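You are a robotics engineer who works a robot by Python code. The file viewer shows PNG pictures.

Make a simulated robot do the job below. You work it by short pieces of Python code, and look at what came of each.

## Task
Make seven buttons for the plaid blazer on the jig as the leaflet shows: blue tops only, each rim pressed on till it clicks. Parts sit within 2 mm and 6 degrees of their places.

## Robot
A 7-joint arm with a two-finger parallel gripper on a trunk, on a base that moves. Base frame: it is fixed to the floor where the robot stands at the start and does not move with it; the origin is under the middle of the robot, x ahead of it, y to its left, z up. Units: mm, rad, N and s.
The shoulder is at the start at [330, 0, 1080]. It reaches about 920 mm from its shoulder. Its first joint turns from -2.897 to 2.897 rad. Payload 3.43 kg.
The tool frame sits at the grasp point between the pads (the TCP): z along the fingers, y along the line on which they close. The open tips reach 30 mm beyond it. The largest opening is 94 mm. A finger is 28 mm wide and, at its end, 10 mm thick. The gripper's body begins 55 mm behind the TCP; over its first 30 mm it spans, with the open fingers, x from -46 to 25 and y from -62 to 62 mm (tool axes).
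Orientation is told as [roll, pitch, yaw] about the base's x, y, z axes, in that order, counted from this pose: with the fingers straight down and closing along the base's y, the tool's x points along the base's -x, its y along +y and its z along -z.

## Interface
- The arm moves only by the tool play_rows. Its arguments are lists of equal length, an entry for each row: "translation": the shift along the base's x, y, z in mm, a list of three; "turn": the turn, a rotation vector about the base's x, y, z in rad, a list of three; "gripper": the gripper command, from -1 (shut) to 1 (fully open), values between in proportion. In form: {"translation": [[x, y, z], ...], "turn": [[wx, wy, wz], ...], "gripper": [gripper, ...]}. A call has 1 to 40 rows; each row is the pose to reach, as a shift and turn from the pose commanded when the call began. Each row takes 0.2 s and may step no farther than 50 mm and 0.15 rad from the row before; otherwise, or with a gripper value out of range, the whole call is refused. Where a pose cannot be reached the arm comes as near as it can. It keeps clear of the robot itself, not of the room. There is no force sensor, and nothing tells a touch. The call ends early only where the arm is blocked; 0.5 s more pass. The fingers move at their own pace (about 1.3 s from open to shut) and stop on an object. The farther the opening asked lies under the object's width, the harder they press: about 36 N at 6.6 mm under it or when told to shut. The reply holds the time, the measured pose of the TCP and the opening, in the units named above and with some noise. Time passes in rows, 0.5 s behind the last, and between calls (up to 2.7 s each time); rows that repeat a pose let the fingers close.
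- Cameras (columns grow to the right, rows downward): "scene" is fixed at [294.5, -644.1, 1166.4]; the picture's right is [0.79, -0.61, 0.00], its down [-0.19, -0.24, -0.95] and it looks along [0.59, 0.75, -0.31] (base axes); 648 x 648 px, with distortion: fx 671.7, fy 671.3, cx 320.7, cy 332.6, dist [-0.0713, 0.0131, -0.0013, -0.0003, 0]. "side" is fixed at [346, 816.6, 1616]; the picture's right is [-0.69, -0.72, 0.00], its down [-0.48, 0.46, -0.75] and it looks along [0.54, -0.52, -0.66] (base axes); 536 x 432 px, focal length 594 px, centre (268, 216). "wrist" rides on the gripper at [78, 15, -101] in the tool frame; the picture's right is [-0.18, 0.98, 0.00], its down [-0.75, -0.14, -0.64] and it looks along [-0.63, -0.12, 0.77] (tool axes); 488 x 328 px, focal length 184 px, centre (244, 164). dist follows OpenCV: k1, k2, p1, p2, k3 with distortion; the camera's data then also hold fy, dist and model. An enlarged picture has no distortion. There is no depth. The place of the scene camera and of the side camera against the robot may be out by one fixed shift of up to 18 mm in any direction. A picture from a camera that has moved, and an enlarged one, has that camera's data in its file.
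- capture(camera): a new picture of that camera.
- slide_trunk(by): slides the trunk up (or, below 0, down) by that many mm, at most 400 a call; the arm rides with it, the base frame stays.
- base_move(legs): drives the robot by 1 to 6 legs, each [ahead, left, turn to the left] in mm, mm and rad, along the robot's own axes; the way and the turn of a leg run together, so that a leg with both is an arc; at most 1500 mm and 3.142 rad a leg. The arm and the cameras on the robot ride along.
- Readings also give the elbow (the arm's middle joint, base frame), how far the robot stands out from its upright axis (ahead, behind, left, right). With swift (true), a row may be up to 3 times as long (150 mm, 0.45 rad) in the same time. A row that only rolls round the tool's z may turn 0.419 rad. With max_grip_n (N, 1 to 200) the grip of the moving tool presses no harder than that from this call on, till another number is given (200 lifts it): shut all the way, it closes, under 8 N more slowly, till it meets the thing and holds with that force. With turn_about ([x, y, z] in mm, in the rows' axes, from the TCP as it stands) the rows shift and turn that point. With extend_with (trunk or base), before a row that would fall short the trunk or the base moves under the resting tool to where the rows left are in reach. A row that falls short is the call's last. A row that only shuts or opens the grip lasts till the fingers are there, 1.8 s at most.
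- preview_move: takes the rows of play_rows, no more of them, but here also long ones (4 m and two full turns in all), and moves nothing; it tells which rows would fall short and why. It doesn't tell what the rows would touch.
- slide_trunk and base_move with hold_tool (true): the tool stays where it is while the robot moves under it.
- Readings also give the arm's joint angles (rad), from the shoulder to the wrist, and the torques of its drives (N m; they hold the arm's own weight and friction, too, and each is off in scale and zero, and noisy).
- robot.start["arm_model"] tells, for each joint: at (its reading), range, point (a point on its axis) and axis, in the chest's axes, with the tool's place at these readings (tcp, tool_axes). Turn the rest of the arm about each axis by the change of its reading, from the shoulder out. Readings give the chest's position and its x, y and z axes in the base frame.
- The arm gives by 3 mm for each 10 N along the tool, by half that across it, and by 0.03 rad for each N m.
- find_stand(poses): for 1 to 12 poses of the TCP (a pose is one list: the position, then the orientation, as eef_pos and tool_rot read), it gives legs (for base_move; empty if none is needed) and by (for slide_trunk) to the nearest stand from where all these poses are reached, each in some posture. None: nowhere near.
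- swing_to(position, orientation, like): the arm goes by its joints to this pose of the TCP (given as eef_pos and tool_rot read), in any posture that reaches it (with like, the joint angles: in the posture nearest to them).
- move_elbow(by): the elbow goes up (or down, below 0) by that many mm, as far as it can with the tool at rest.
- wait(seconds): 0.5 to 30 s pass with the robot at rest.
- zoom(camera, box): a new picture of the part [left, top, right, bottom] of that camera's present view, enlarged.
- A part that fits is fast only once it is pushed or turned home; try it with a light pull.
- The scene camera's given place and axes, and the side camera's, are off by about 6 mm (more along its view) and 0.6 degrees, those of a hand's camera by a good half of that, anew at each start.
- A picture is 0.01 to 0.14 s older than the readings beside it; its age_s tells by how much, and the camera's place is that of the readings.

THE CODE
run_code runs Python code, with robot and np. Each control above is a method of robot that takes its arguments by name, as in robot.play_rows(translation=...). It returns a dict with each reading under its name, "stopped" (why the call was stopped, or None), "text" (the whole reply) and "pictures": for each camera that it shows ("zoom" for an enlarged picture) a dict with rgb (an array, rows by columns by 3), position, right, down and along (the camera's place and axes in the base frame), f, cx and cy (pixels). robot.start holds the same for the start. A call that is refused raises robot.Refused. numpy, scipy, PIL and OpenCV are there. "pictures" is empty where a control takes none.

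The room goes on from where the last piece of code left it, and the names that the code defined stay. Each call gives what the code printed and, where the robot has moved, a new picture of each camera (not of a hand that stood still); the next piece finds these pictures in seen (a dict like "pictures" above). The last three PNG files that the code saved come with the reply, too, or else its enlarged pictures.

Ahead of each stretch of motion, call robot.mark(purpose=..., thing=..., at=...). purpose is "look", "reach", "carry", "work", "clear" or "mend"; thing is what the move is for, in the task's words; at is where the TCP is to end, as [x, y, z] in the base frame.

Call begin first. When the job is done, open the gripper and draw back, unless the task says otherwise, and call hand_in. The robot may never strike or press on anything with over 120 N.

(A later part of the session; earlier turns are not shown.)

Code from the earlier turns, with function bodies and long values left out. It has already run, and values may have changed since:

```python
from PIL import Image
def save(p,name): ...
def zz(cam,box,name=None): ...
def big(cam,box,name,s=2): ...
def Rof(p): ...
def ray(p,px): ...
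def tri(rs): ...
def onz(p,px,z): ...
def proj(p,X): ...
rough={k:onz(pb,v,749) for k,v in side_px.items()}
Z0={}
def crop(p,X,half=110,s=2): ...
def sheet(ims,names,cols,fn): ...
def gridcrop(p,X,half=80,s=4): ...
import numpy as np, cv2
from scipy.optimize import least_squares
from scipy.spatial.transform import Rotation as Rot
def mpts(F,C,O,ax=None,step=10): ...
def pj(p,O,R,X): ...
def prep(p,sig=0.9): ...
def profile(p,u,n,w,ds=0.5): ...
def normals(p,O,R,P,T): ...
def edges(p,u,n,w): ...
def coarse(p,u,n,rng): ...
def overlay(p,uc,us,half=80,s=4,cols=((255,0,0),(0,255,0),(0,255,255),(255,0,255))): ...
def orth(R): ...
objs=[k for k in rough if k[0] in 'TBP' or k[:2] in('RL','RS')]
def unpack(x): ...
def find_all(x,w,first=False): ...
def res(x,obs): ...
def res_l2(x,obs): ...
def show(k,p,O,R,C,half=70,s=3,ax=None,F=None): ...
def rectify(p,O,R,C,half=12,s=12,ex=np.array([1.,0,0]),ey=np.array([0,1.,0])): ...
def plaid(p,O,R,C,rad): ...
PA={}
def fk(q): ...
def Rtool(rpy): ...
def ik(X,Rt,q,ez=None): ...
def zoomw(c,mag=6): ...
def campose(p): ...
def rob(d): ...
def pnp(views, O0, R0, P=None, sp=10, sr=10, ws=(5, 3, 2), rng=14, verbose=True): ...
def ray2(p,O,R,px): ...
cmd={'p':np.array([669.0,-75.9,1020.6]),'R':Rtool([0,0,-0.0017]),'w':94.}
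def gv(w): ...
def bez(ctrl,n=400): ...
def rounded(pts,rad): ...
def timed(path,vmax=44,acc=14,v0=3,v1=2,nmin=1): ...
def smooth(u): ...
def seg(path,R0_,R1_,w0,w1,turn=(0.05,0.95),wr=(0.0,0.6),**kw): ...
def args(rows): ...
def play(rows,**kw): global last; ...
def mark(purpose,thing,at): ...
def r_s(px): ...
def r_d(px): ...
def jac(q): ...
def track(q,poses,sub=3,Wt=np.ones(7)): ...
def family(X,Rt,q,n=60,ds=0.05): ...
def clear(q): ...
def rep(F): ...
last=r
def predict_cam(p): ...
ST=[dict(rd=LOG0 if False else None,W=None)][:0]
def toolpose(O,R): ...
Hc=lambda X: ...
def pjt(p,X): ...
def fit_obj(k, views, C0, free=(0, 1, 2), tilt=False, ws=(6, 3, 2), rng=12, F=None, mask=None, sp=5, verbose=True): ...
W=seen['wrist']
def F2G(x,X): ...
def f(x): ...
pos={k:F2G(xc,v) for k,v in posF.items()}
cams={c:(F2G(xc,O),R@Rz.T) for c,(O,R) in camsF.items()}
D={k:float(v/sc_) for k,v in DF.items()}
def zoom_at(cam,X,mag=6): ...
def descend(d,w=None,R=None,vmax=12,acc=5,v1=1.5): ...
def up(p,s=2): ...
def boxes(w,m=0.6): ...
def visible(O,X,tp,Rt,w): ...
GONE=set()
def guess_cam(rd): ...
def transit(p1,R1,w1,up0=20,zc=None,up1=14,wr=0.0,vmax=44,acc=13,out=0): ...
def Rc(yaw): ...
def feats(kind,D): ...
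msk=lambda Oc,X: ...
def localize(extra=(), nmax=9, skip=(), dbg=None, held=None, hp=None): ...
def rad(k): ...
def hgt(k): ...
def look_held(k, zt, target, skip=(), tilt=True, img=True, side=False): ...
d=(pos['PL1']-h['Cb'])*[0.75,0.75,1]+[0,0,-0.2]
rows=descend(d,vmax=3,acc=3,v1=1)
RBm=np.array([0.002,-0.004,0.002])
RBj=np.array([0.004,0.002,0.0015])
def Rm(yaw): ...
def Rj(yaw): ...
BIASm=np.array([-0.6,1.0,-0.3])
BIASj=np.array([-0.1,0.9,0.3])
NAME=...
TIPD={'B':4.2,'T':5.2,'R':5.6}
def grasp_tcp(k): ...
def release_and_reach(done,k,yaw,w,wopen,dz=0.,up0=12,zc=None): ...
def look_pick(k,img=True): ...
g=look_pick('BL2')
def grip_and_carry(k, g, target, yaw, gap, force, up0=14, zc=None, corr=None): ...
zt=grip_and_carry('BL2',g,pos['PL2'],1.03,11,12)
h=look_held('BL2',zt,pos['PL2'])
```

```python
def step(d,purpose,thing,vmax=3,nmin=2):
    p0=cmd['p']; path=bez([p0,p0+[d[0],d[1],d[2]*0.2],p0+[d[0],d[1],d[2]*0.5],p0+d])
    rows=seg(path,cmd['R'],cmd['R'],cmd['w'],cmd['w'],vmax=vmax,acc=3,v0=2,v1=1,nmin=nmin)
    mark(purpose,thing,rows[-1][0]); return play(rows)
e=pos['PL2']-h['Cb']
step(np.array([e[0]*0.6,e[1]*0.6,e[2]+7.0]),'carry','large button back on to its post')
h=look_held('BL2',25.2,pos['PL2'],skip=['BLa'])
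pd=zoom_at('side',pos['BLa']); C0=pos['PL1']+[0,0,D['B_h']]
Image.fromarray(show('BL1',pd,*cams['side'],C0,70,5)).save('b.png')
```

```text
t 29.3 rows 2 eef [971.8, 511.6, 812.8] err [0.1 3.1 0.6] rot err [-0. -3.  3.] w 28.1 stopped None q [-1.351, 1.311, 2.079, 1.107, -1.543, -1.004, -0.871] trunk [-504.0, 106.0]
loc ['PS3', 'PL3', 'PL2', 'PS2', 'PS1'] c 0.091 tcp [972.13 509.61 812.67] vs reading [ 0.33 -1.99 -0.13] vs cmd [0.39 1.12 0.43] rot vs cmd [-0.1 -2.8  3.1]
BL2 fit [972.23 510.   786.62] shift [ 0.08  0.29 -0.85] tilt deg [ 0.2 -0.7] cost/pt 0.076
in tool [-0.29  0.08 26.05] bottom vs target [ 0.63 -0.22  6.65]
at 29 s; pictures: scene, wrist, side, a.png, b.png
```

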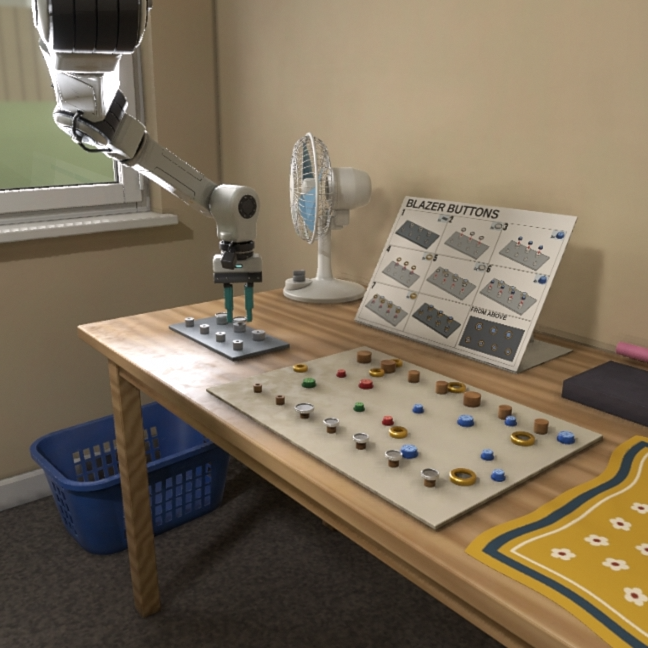

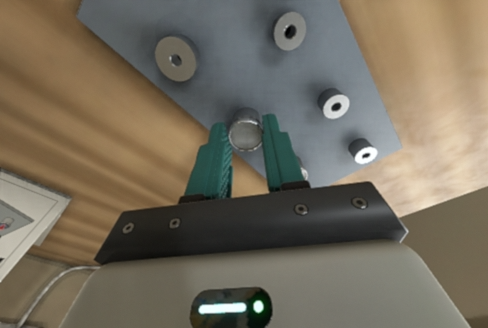

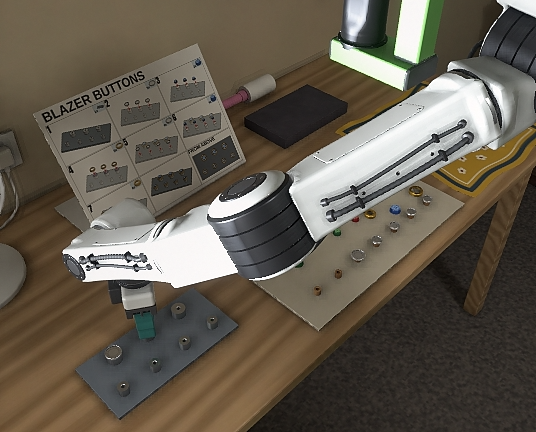

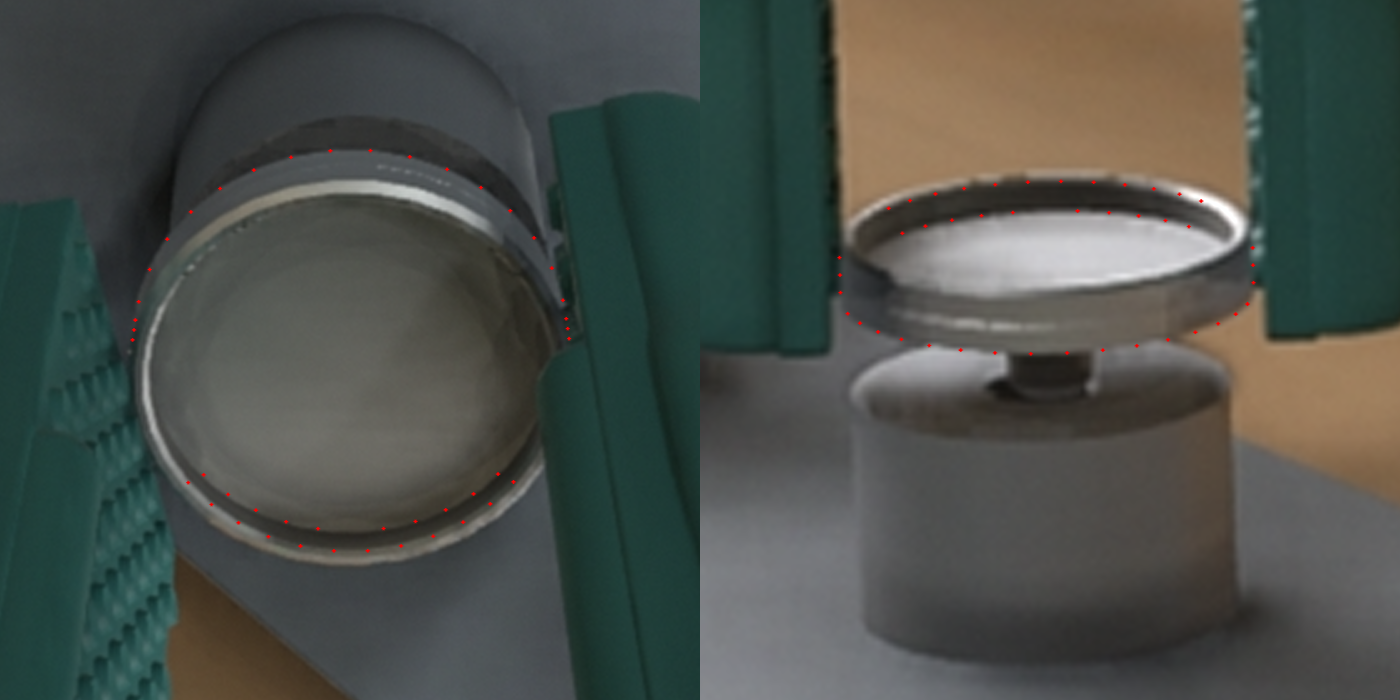

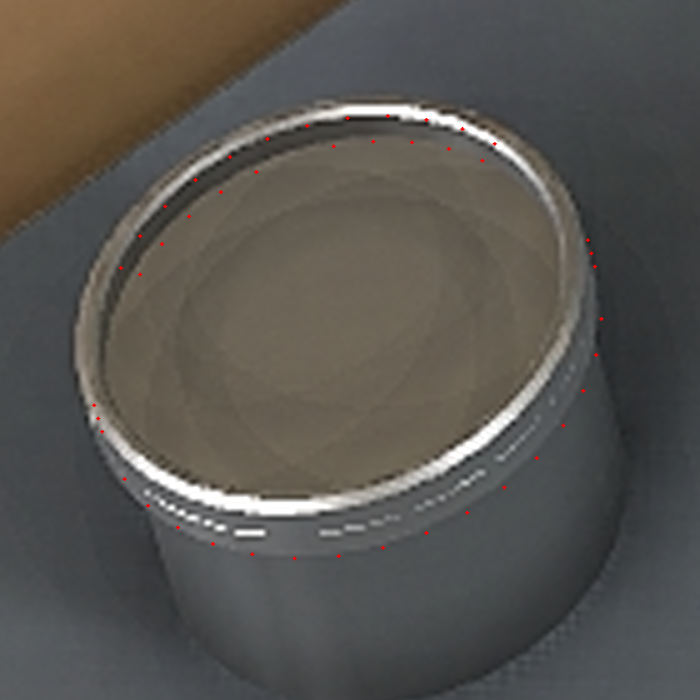

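```python
import inspect
src_loc='''
def localize(extra=(),nmax=9,skip=(),dbg=None,held=None,hp=None):
    Og,Rg=guess_cam(last); tp,Rt=toolpose(Og,Rg); w=last['gripper_width']; cand=[]
    def vis(X):
        v=visible(Og,X,tp,Rt,w)
        if held:
            o=Rt.T@(Og-tp); x=(X-tp)@Rt
            for z in held[1]:
                q=o+(x-o)*((z-o[2])/(x[:,2]-o[2]))[:,None]; v&=np.hypot(q[:,0],q[:,1])>held[0]+2
        return v
    for k in pos:
        if k in GONE or k in skip: continue
        X=mpts(feats(k,D),pos[k],Og)[0]
        if ((X-Og)@Rg[2]).min()<30: continue
        u=pj(W,Og,Rg,X); m=vis(X)&(u[:,0]>1)&(u[:,1]>1)&(u[:,0]<487)&(u[:,1]<327)
        if m.mean()<0.25: continue
        cand.append((np.linalg.norm(pos[k]-Og)+(60 if k[0]=='B' else 0),k,u[m],m))
    cand.sort(key=lambda a:a[0]); V=[];M=[]
    for _,k,u,m in cand[:nmax]:
        ext=u.max(0)-u.min(0); mag=min(6,488/(ext[0]+12),328/(ext[1]+12))
        V.append((k,zoomw((u.max(0)+u.min(0))/2,mag)['pictures']['zoom'])); M.append(m)
    x=np.zeros(6); anyfull=any(m.mean()>=0.8 for m in M)
    def cam(x): return Og+x[:3],Rg@Rot.from_rotvec(x[3:]*1e-3).as_matrix().T
    for it,wd in enumerate((4,6,4,3,2,2)):
        O,R=cam(x); ob=[]
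        for (k,p),m in zip(V,M):
            X,T,I=mpts(feats(k,D),pos[k],O); X,T=X[m],T[m]; u,n=normals(p,O,R,X,T)
            if it==0:
                if m.mean()<0.8 and anyfull: continue
                u=u+coarse(p,u,n,int(np.clip(2.5*p['f']/((pos[k]-O)@R[2]),8,28)))
            e,wt=edges(p,u,n,wd); ob.append((p,X,e,n,wt*(0.5 if k[0]=='B' else 1)))
        def f(x):
            O,R=cam(x); r=[]
            for p,X,e,n,wt in ob:
                d=((pj(p,O,R,X)-e)*n).sum(1); r.append(wt*0.5*(rob(d/0.6) if it>1 else 3*rob(d/2)))
            return np.concatenate(r+[x/np.array([1.5]*3+[1.5]*3)])
        s=least_squares(f,x); x=s.x
    O,R=cam(x); tp2,Rt2=toolpose(O,R)
    print('loc',[k for k,_ in V],'c',round(s.cost/len(s.fun),3),'tcp',tp2.round(2),'vs reading',(tp2-tp).round(2),'vs cmd',(tp2-cmd['p']).round(2),'rot vs cmd',(Rot.from_matrix(Rt2@cmd['R'].T).as_rotvec()*1e3).round(1))
    if dbg: sheet([show(k,p,O,R,pos[k],130,1.5) for k,p in V],[k for k,_ in V],4,dbg)
    ST.append(dict(cam=(O,R),eef=np.array(last['eef_pos']),rot=last['tool_rot'],cmd=dict(cmd),tcp=tp2))
    return O,R,tp2,Rt2
'''
exec(src_loc); del pos['BLa']
h=look_held('BL2',25.5,pos['PL2'],img=False)
e=pos['PL2']-h['Cb']
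step(np.array([e[0]*0.8,e[1]*0.8,e[2]-0.3]),'carry','large button back on to its post',nmin=3)
h=look_held('BL2',25.5,pos['PL2'])
```

```text
loc ['PS3', 'PL3', 'PS2', 'PS1'] c 0.068 tcp [972.13 509.61 812.68] vs reading [ 0.33 -1.99 -0.12] vs cmd [0.39 1.12 0.44] rot vs cmd [-0.1 -2.9  3.1]
BL2 fit [972.19 509.99 786.7 ] shift [ 0.03  0.28 -0.48] tilt deg [ 0.2 -0.6] cost/pt 0.082
in tool [-0.25  0.11 25.98] bottom vs target [ 0.58 -0.24  6.74]
t 30.2 rows 3 eef [970.1, 510.5, 805.4] err [-1.2  1.8  0.2] rot err [ 1. -4.  3.] w 28.1 stopped None q [-1.347, 1.299, 2.08, 1.096, -1.536, -0.997, -0.867] trunk [-504.0, 106.0]
loc ['PS3', 'PL3', 'PS2', 'PS1'] c 0.063 tcp [971.19 509.19 806.08] vs reading [ 1.09 -1.31  0.68] vs cmd [-0.09  0.5   0.88] rot vs cmd [ 1.8 -3.3  3.4]
BL2 fit [971.25 509.55 780.29] shift [ 0.03  0.21 -0.29] tilt deg [ 0.3 -0.4] cost/pt 0.077
in tool [-0.19  0.08 25.79] bottom vs target [-0.36 -0.7   0.33]
at 30 s; pictures: scene, wrist, side, a.png
```

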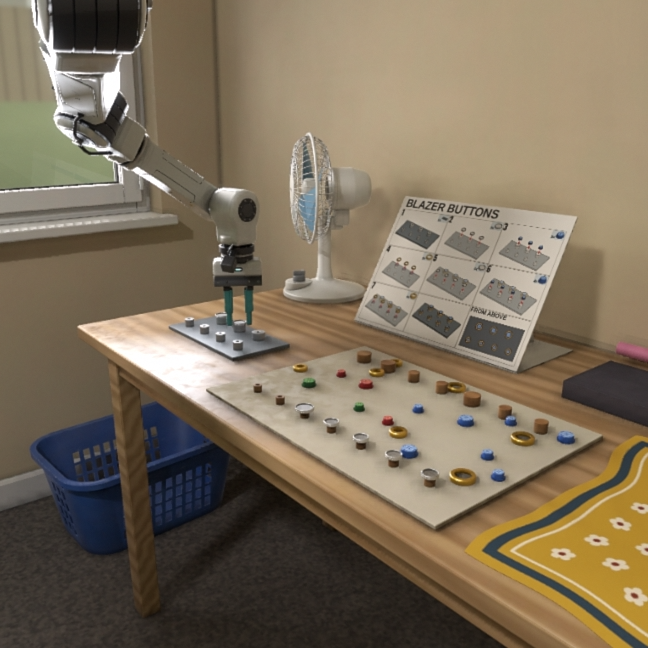

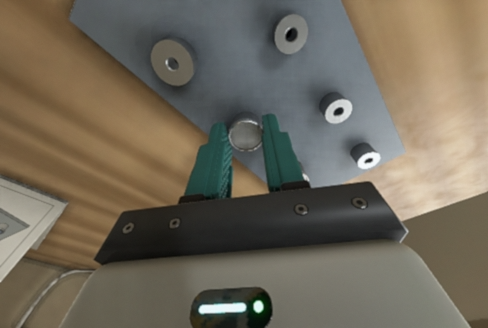

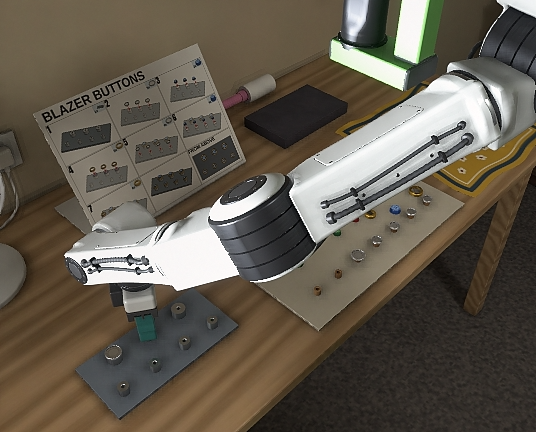

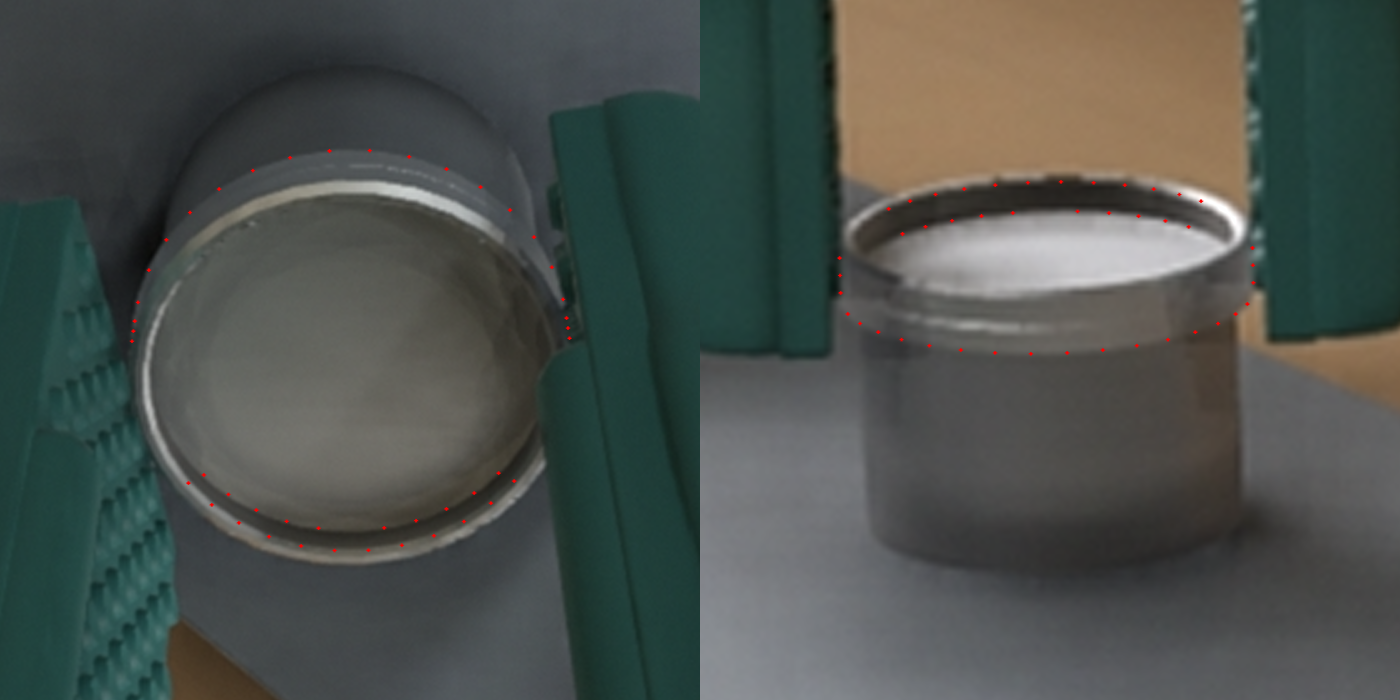

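```python
BIASm=np.array([-0.4,0.6,-0.8]); BIASj=np.array([0.0,1.0,0.3]); RBm=np.array([0.0,-0.002,0.002]); RBj=np.array([0.002,0.003,0.0])
GONE.add('PL2')
release_and_reach('BL2','BL3',0.97,42,42)
g=look_pick('BL3')
ims=[]
for k in ('PL1','PL2'):
    for c in cams:
        C0=pos[k]+[0,0,D['B_h']]; ims.append(show('BL1',zoom_at(c,C0),*cams[c],C0,65,5))
sheet(ims,['']*4,2,'b.png')
```

```text
t 34.8 rows 18 eef [832.2, 94.9, 801.8] err [-0.7  1.   1.4] rot err [1. 0. 6.] w 41.6 stopped None q [-0.99, 1.094, 2.204, 2.023, -0.836, -1.297, -2.279] trunk [-504.0, 106.0]
elbow [786.7, 403.6, 1118.7] 109
loc ['TSg', 'TSr2', 'RS4', 'BS1', 'BL3', 'BS2', 'TS1', 'RL1'] c 0.062 tcp [831.8   93.67 801.02] vs reading [-0.4  -1.23 -0.78] vs cmd [-1.14 -0.21  0.63] rot vs cmd [2.5 0.5 4.6]
part in tool [-1.   -0.17 27.23] tips under top 2.77
at 35 s; pictures: scene, wrist, side, a.png, b.png
```

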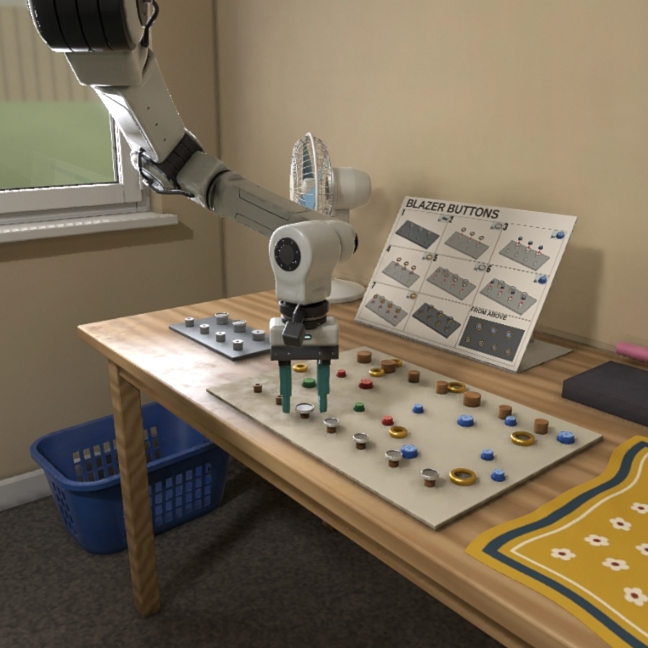

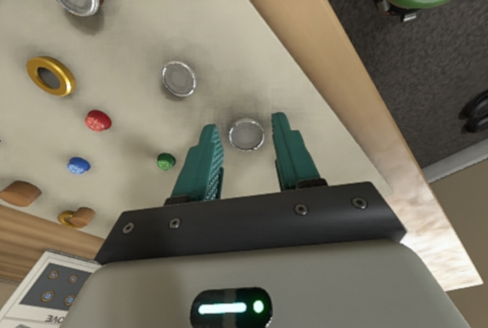

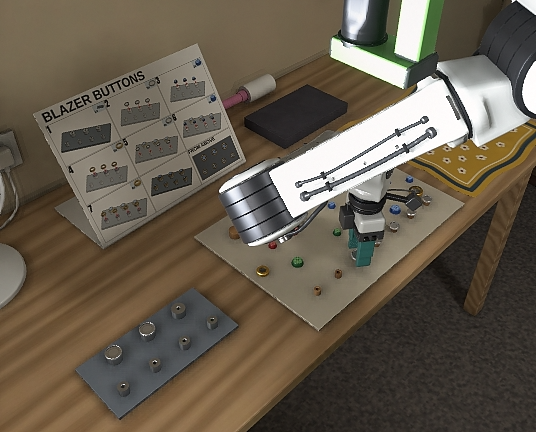

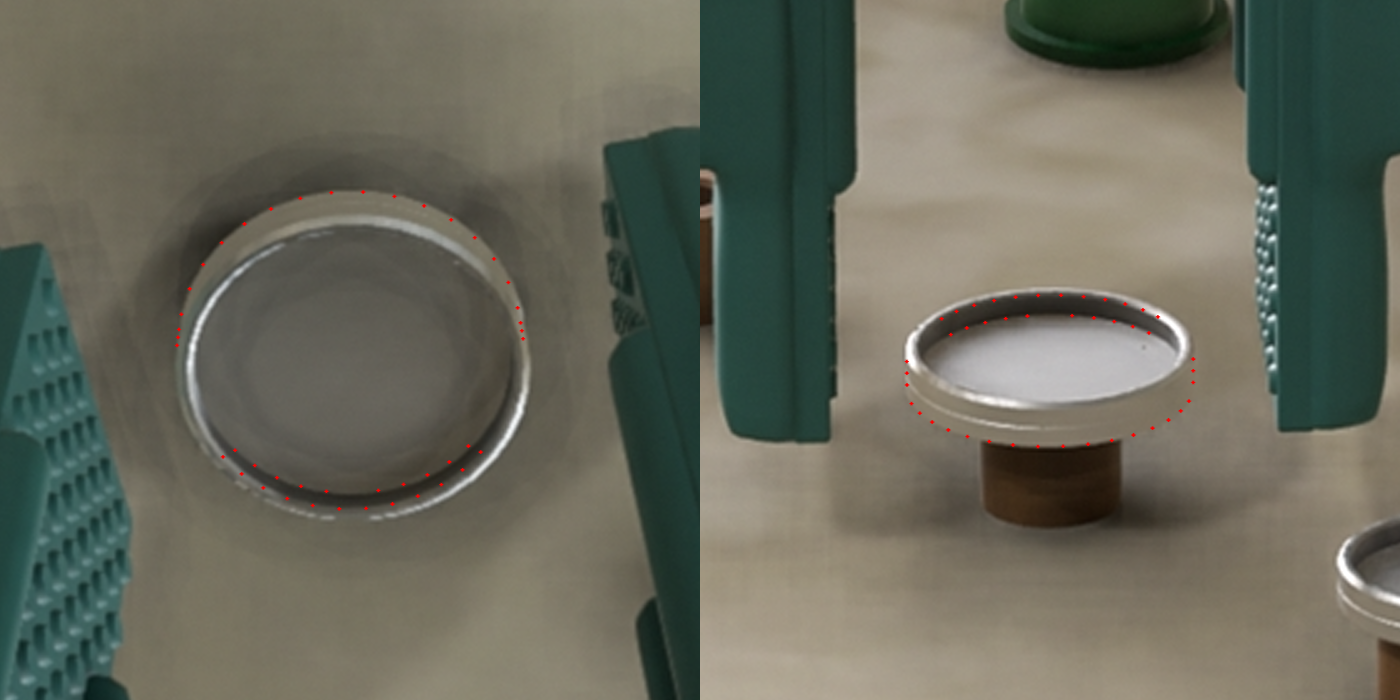

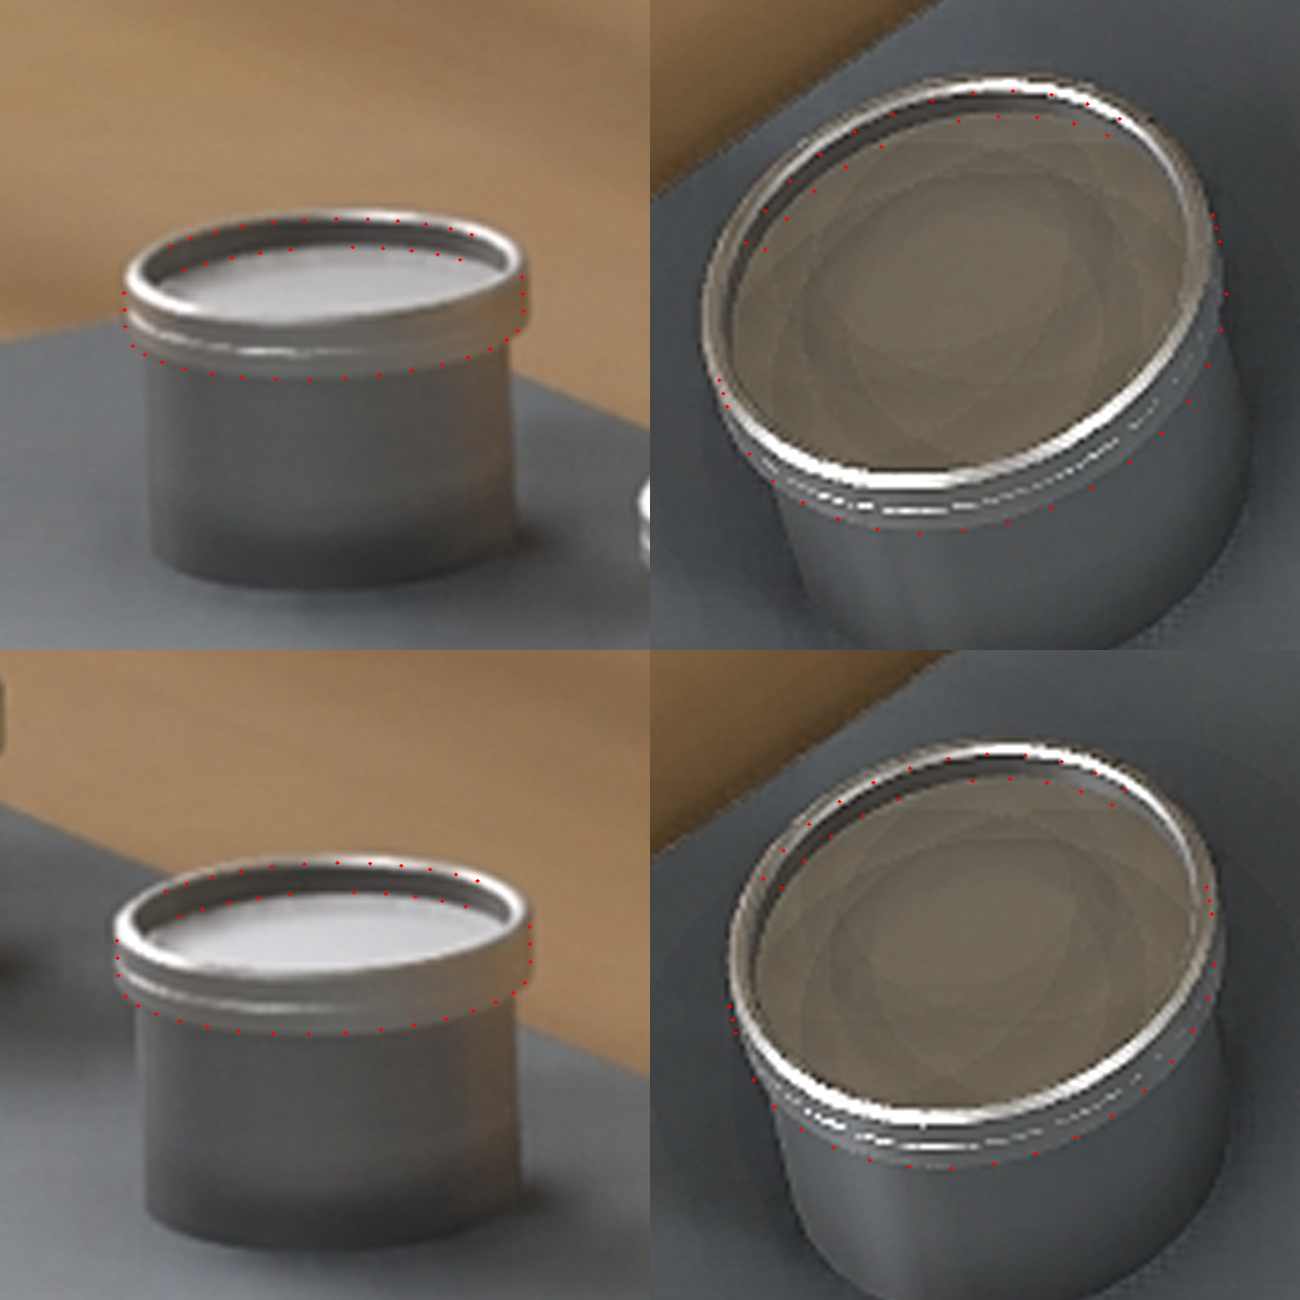

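```python
zt=grip_and_carry('BL3',g,pos['PL3'],1.0,10.5,12,corr=np.array([0.4,0.5,-1.3]))
h=look_held('BL3',zt,pos['PL3'])
```

```text
t 39.9 rows 17 eef [973.2, 440.0, 815.8] err [ 0.5  1.  -0.3] rot err [ 3. -3.  4.] w 27.5 stopped None q [-1.318, 1.337, 2.121, 1.304, -1.459, -0.986, -1.091] trunk [-504.0, 106.0]
elbow [703.6, 489.7, 1205.0] 65
loc ['PS4', 'PS3', 'PS2'] c 0.056 tcp [973.43 438.58 815.33] vs reading [ 0.23 -1.42 -0.47] vs cmd [ 0.74 -0.43 -0.76] rot vs cmd [ 3.3 -2.8  2.1]
BL3 fit [972.95 438.06 789.85] shift [-0.47 -0.66  0.45] tilt deg [ 0.5 -1. ] cost/pt 0.075
in tool [ 0.81  0.04 25.47] bottom vs target [ 0.03 -2.19  9.89]
at 40 s; pictures: scene, wrist, side, a.png
```

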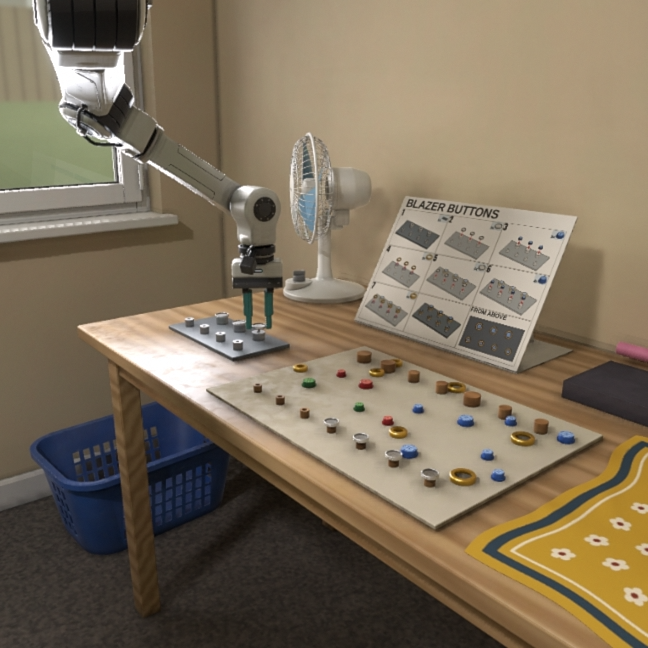

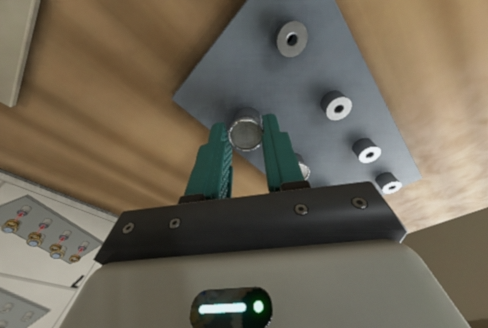

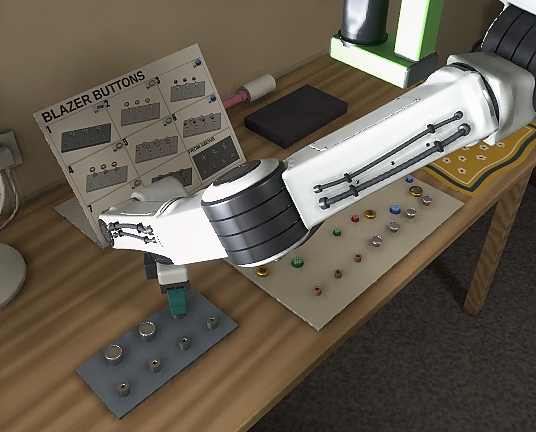

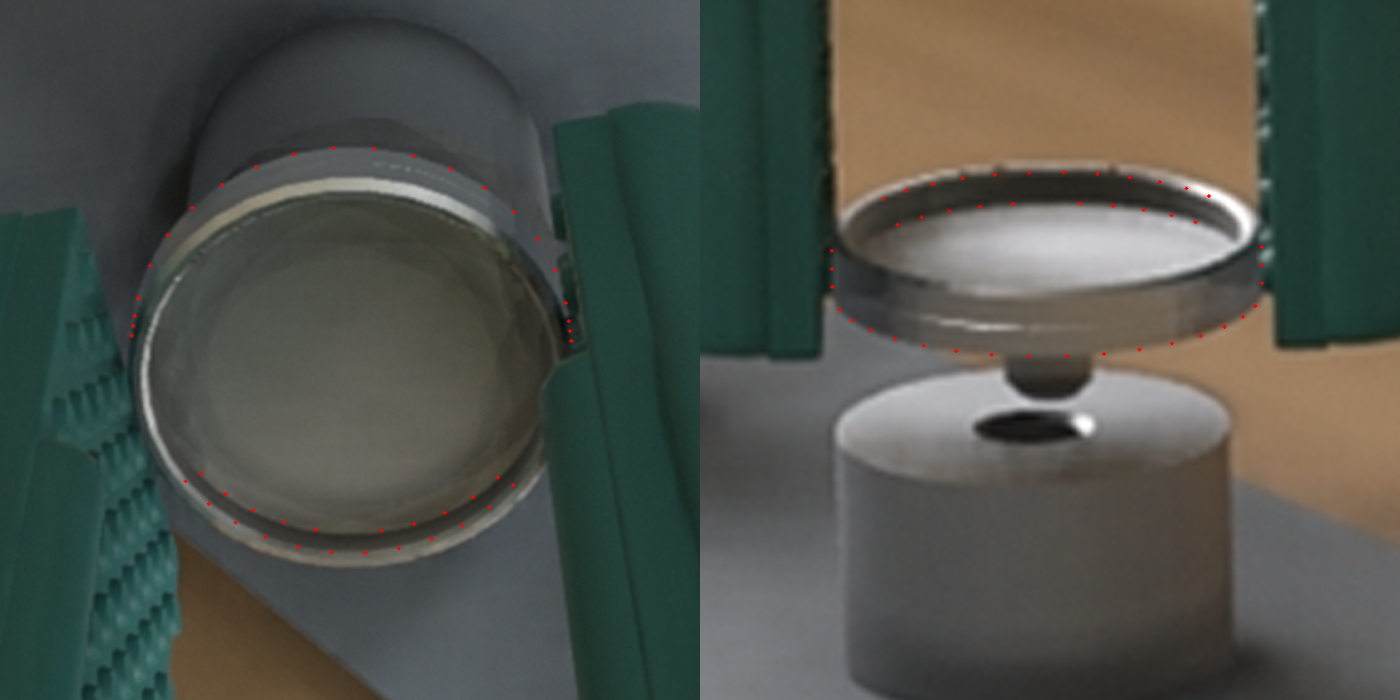

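```python
e=pos['PL3']-h['Cb']
step(np.array([e[0]*0.85,e[1]*0.85,e[2]+7.2]),'carry','large button back on to its post')
h=look_held('BL3',25.5,pos['PL3'])
e=pos['PL3']-h['Cb']
if np.hypot(*e[:2])<0.9:
    step(np.array([e[0]*0.8,e[1]*0.8,e[2]-0.4]),'carry','large button back on to its post',nmin=3)
    h=look_held('BL3',25.5,pos['PL3'])
```

```text
t 40.5 rows 2 eef [972.2, 442.0, 813.3] err [-0.5  1.1 -0.1] rot err [ 3. -3.  4.] w 27.5 stopped None q [-1.319, 1.332, 2.119, 1.292, -1.461, -0.986, -1.08] trunk [-504.0, 106.0]
loc ['PS4', 'PS3', 'PS2'] c 0.058 tcp [973.33 441.96 813.47] vs reading [ 1.13 -0.04  0.17] vs cmd [0.66 1.09 0.06] rot vs cmd [ 3.7 -2.9  3.2]
BL3 fit [972.83 441.39 788.09] shift [-0.5  -0.72  0.12] tilt deg [ 0.5 -1.1] cost/pt 0.078
in tool [ 0.87  0.03 25.37] bottom vs target [-0.1   1.14  8.13]
at 41 s; pictures: scene, wrist, side, a.png
```

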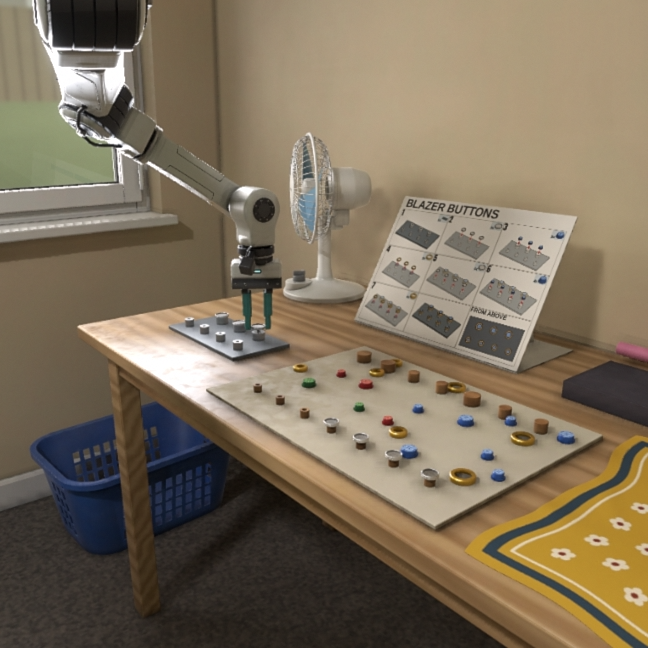

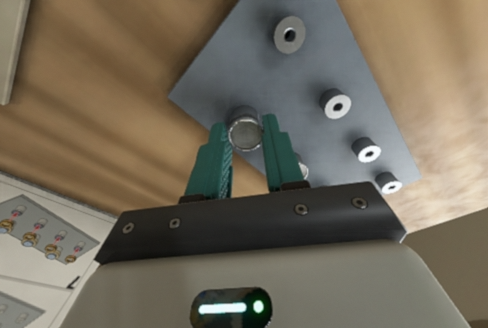

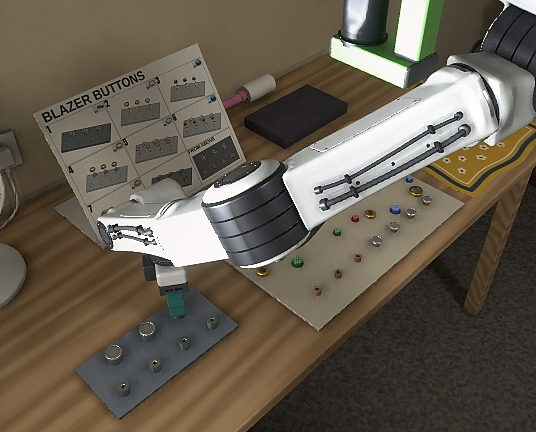

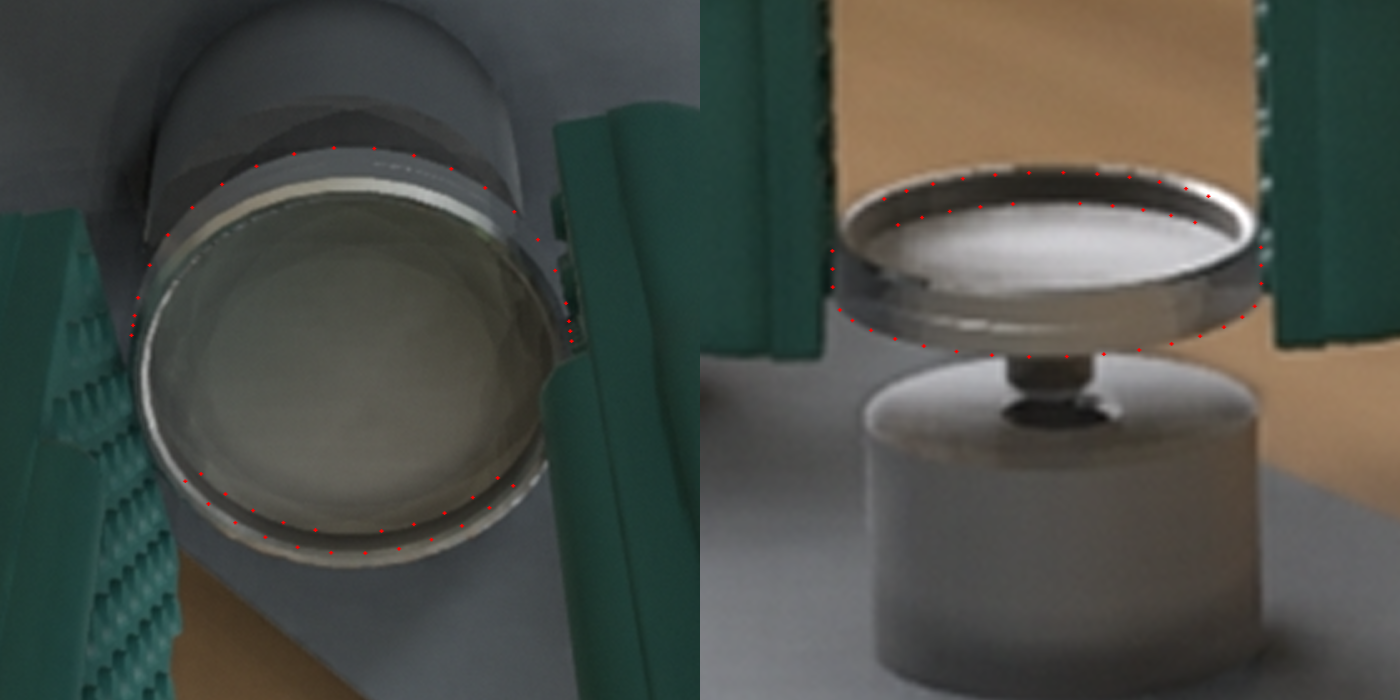

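```python
SS=np.array([0.25,0.85,0.6])
def aim(h,target,keep=0.25):
    err=h['tp']-cmd['p']; exp=SS+keep*(err-SS)
    return (target-h['Cb'])+(err-exp)
d=aim(h,pos['PL3']+[0,0,-0.3]); print(d)
p0=cmd['p']; rows=[(p0+[d[0],d[1],d[2]*f_],cmd['R'],0) for f_ in (0.08,0.3,0.6,0.87,1.0)]
mark('carry','large button back on to its post',rows[-1][0]); play(rows)
h=look_held('BL3',25.5,pos['PL3'])
```

```text
[ 0.40353365 -0.96671464 -8.82953799]
t 41.7 rows 5 eef [971.7, 441.2, 805.2] err [-1.4  1.3  0.6] rot err [ 3. -3.  4.] w 27.5 stopped None q [-1.314, 1.316, 2.122, 1.274, -1.452, -0.979, -1.075] trunk [-504.0, 106.0]
loc ['PS4', 'PS3', 'PS2'] c 0.057 tcp [973.25 440.38 805.29] vs reading [ 1.55 -0.82  0.09] vs cmd [0.18 0.48 0.71] rot vs cmd [ 3.3 -3.   2.4]
BL3 fit [972.67 439.78 780.16] shift [-0.57 -0.74  0.37] tilt deg [ 0.3 -0.4] cost/pt 0.076
in tool [ 0.93  0.08 25.12] bottom vs target [-0.24 -0.51  0.2 ]
at 42 s; pictures: scene, wrist, side, a.png
```

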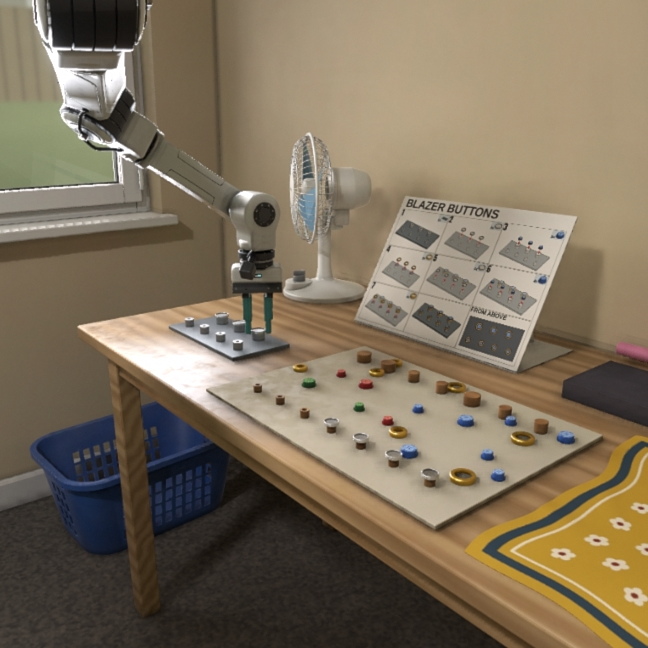

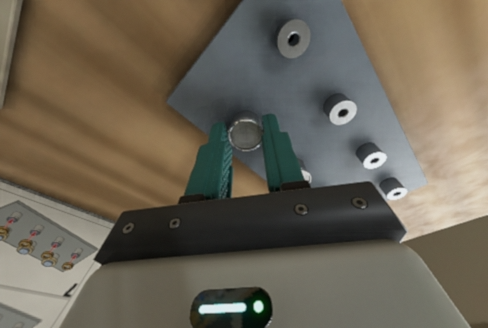

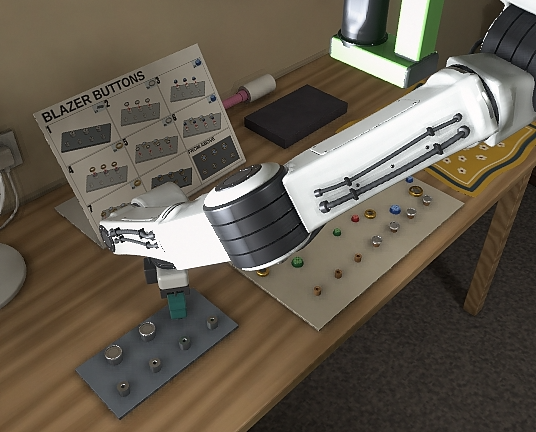

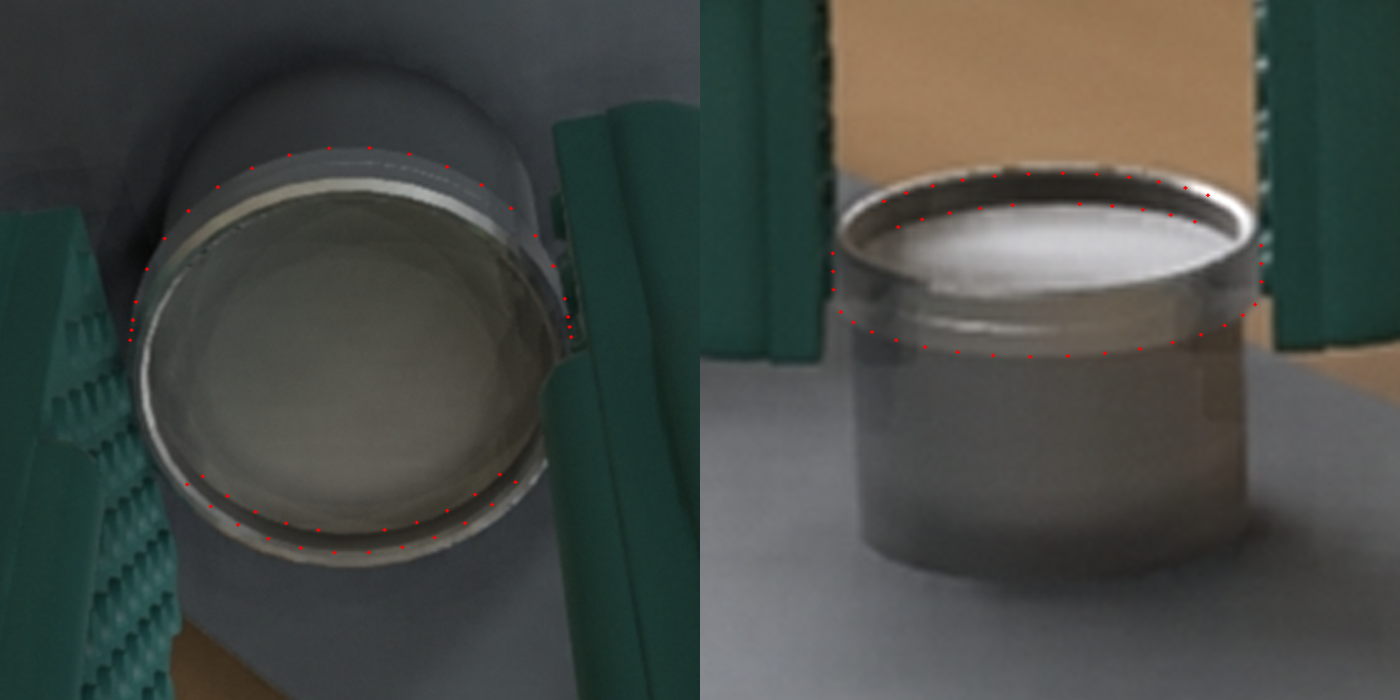

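```python
A_=np.array([np.r_[rough[k][:2],1] for k in objs if k[0] in 'TR']); B_=np.array([pos[k][:2] for k in objs if k[0] in 'TR'])
Maff=np.linalg.lstsq(A_,B_,rcond=None)[0]
WOOD={}
for k,r_ in (('W1',13),('W2',13),('W3',9.5),('W4',9.5),('W5',13),('W6',9.5),('W7',9.5)):
    C0=np.r_[np.r_[rough[k][:2],1]@Maff,774.]
    C=fit_obj(k,[(Z0[k][c],*cams[c]) for c in cams],C0,F=[('c',r_-0.3,0,(0,180)),('s',r_,(-2,-12),None)],rng=16); WOOD[k]=(C,r_)
def fclear(k,yaw,w,gone=()):
    ey=np.array([-np.sin(yaw),np.cos(yaw)]); ex=np.array([np.cos(yaw),np.sin(yaw)]); best=(99,'')
    obs=[(j,pos[j],rad(j)) for j in pos if j!=k and j not in GONE and j not in gone and j[0]!='P']+[(j,C,r_) for j,(C,r_) in WOOD.items()]+[(j+'stand',pos[j],7) for j in pos if j[0]=='B' and j!=k]
    for j,C,r_ in obs:
        v=C[:2]-pos[k][:2]; x_,y_=abs(v@ex),abs(v@ey)
        dd=np.hypot(max(x_-14,0),max(rad(k)-2-y_,y_-(w/2+12.5),0))-r_
        best=min(best,(round(float(dd),1),j))
    return best
WOPEN={'TL':33,'TS':27,'RL':44,'RS':37,'BS':34}
for k in ['TL1','TL2','TL3','RL1','RL2','RL3','BS1','BS2','BS3','BS4','TS1','TS2','TS3','TS4','RS1','RS2','RS3','RS4']:
    order=['TL','RL','BS','TS','RS']; gone=[j for j in objs if j[:2] in order[:order.index(k[:2])]]
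    print(k,[(y,fclear(k,y,WOPEN[k[:2]],gone)[0]) for y in (-0.6,-0.4,-0.2,0,0.2,0.4,0.6,0.8,1.0,1.2,1.4)])
print({k:round(1.13-np.mean(v),1) for k,v in PA.items()})
```

```text
W1 fit [1060.16  222.96  774.05] shift [ 0.16 -0.38  0.05] tilt deg  cost/pt 0.092
W2 fit [1061.14  160.77  774.08] shift [-0.78 -0.36  0.08] tilt deg  cost/pt 0.094
W3 fit [1062.2    98.79  774.09] shift [-0.01 -0.04  0.09] tilt deg  cost/pt 0.092
W4 fit [1063.07   36.9   774.17] shift [-0.61 -0.27  0.17] tilt deg  cost/pt 0.093
W5 fit [1064.39  -25.13  774.07] shift [ 0.13 -2.11  0.07] tilt deg  cost/pt 0.109
W6 fit [1065.83  -87.    773.97] shift [ 0.96 -0.88 -0.03] tilt deg  cost/pt 0.115
W7 fit [1067.39 -148.71  773.7 ] shift [ 0.63 -0.75 -0.3 ] tilt deg  cost/pt 0.112
TL1 [(-0.6, -0.0), (-0.4, 4.8), (-0.2, 8.5), (0, 11.0), (0.2, 13.6), (0.4, 11.7), (0.6, 9.4), (0.8, 6.2), (1.0, 1.6), (1.2, -3.8), (1.4, -6.0)]
TL2 [(-0.6, 28.3), (-0.4, 28.6), (-0.2, 31.2), (0, 29.9), (0.2, 26.1), (0.4, 24.5), (0.6, 25.3), (0.8, 24.3), (1.0, 25.6), (1.2, 25.0), (1.4, 24.6)]
TL3 [(-0.6, 1.2), (-0.4, -2.6), (-0.2, -1.1), (0, 0.3), (0.2, 0.2), (0.4, -1.4), (0.6, -2.3), (0.8, 2.0), (1.0, 7.4), (1.2, 11.5), (1.4, 12.4)]
RL1 [(-0.6, 3.0), (-0.4, 6.8), (-0.2, 9.5), (0, 5.6), (0.2, 1.9), (0.4, -1.2), (0.6, -4.9), (0.8, -9.3), (1.0, -9.5), (1.2, -9.5), (1.4, -9.5)]
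RL2 [(-0.6, 11.2), (-0.4, 9.9), (-0.2, 8.6), (0, 11.6), (0.2, 17.4), (0.4, 19.3), (0.6, 15.4), (0.8, 10.0), (1.0, 3.4), (1.2, -1.1), (1.4, 0.3)]
RL3 [(-0.6, 18.6), (-0.4, 21.0), (-0.2, 17.9), (0, 13.6), (0.2, 7.8), (0.4, 1.3), (0.6, -1.6), (0.8, -4.1), (1.0, -2.0), (1.2, -1.3), (1.4, -2.3)]
BS1 [(-0.6, 19.8), (-0.4, 18.8), (-0.2, 20.5), (0, 22.0), (0.2, 20.9), (0.4, 18.9), (0.6, 19.5), (0.8, 22.5), (1.0, 27.3), (1.2, 32.8), (1.4, 36.4)]
BS2 [(-0.6, 19.8), (-0.4, 18.8), (-0.2, 20.4), (0, 21.9), (0.2, 20.9), (0.4, 18.9), (0.6, 19.4), (0.8, 22.5), (1.0, 21.1), (1.2, 21.2), (1.4, 23.4)]
BS3 [(-0.6, 19.7), (-0.4, 18.7), (-0.2, 20.4), (0, 21.8), (0.2, 20.8), (0.4, 18.8), (0.6, 19.4), (0.8, 22.4), (1.0, 27.2), (1.2, 32.7), (1.4, 36.3)]
BS4 [(-0.6, 19.7), (-0.4, 18.7), (-0.2, 20.4), (0, 21.8), (0.2, 20.8), (0.4, 18.8), (0.6, 19.4), (0.8, 22.4), (1.0, 27.2), (1.2, 32.7), (1.4, 36.3)]
TS1 [(-0.6, 31.6), (-0.4, 36.2), (-0.2, 40.6), (0, 42.6), (0.2, 41.9), (0.4, 38.7), (0.6, 33.8), (0.8, 29.8), (1.0, 27.5), (1.2, 27.2), (1.4, 29.0)]
TS2 [(-0.6, 18.5), (-0.4, 17.0), (-0.2, 15.1), (0, 15.7), (0.2, 18.7), (0.4, 23.2), (0.6, 27.7), (0.8, 30.1), (1.0, 30.5), (1.2, 28.7), (1.4, 24.8)]
TS3 [(-0.6, 18.5), (-0.4, 17.0), (-0.2, 15.1), (0, 15.7), (0.2, 18.7), (0.4, 23.2), (0.6, 27.7), (0.8, 30.1), (1.0, 30.5), (1.2, 28.7), (1.4, 24.8)]
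TS4 [(-0.6, -9.5), (-0.4, -9.5), (-0.2, -9.5), (0, -9.5), (0.2, -7.7), (0.4, -4.6), (0.6, -2.2), (0.8, -0.6), (1.0, 1.6), (1.2, 0.0), (1.4, -1.6)]
RS1 [(-0.6, 29.7), (-0.4, 30.6), (-0.2, 28.7), (0, 27.6), (0.2, 29.0), (0.4, 32.6), (0.6, 36.4), (0.8, 34.3), (1.0, 33.6), (1.2, 35.3), (1.4, 39.0)]
RS2 [(-0.6, -9.6), (-0.4, -4.3), (-0.2, 0.1), (0, 3.4), (0.2, 5.8), (0.4, 8.7), (0.6, 6.3), (0.8, 3.8), (1.0, 0.8), (1.2, -3.4), (1.4, -8.5)]
RS3 [(-0.6, -4.9), (-0.4, -1.8), (-0.2, 0.6), (0, 3.6), (0.2, 2.9), (0.4, 0.1), (0.6, -2.4), (0.8, -5.7), (1.0, -9.8), (1.2, -13.0), (1.4, -13.0)]
RS4 [(-0.6, -3.1), (-0.4, -2.0), (-0.2, -2.5), (0, -4.4), (0.2, -2.6), (0.4, 3.3), (0.6, 8.2), (0.8, 11.9), (1.0, 14.3), (1.2, 17.1), (1.4, 14.6)]
{'TL1': np.float64(-7.4), 'TL2': np.float64(19.9), 'TL3': np.float64(13.1), 'TS1': np.float64(5.1), 'TS2': np.float64(-34.1), 'TS3': np.float64(3.4), 'TS4': np.float64(-38.9)}
at 42 s; pictures: none, as the robot has not moved
```

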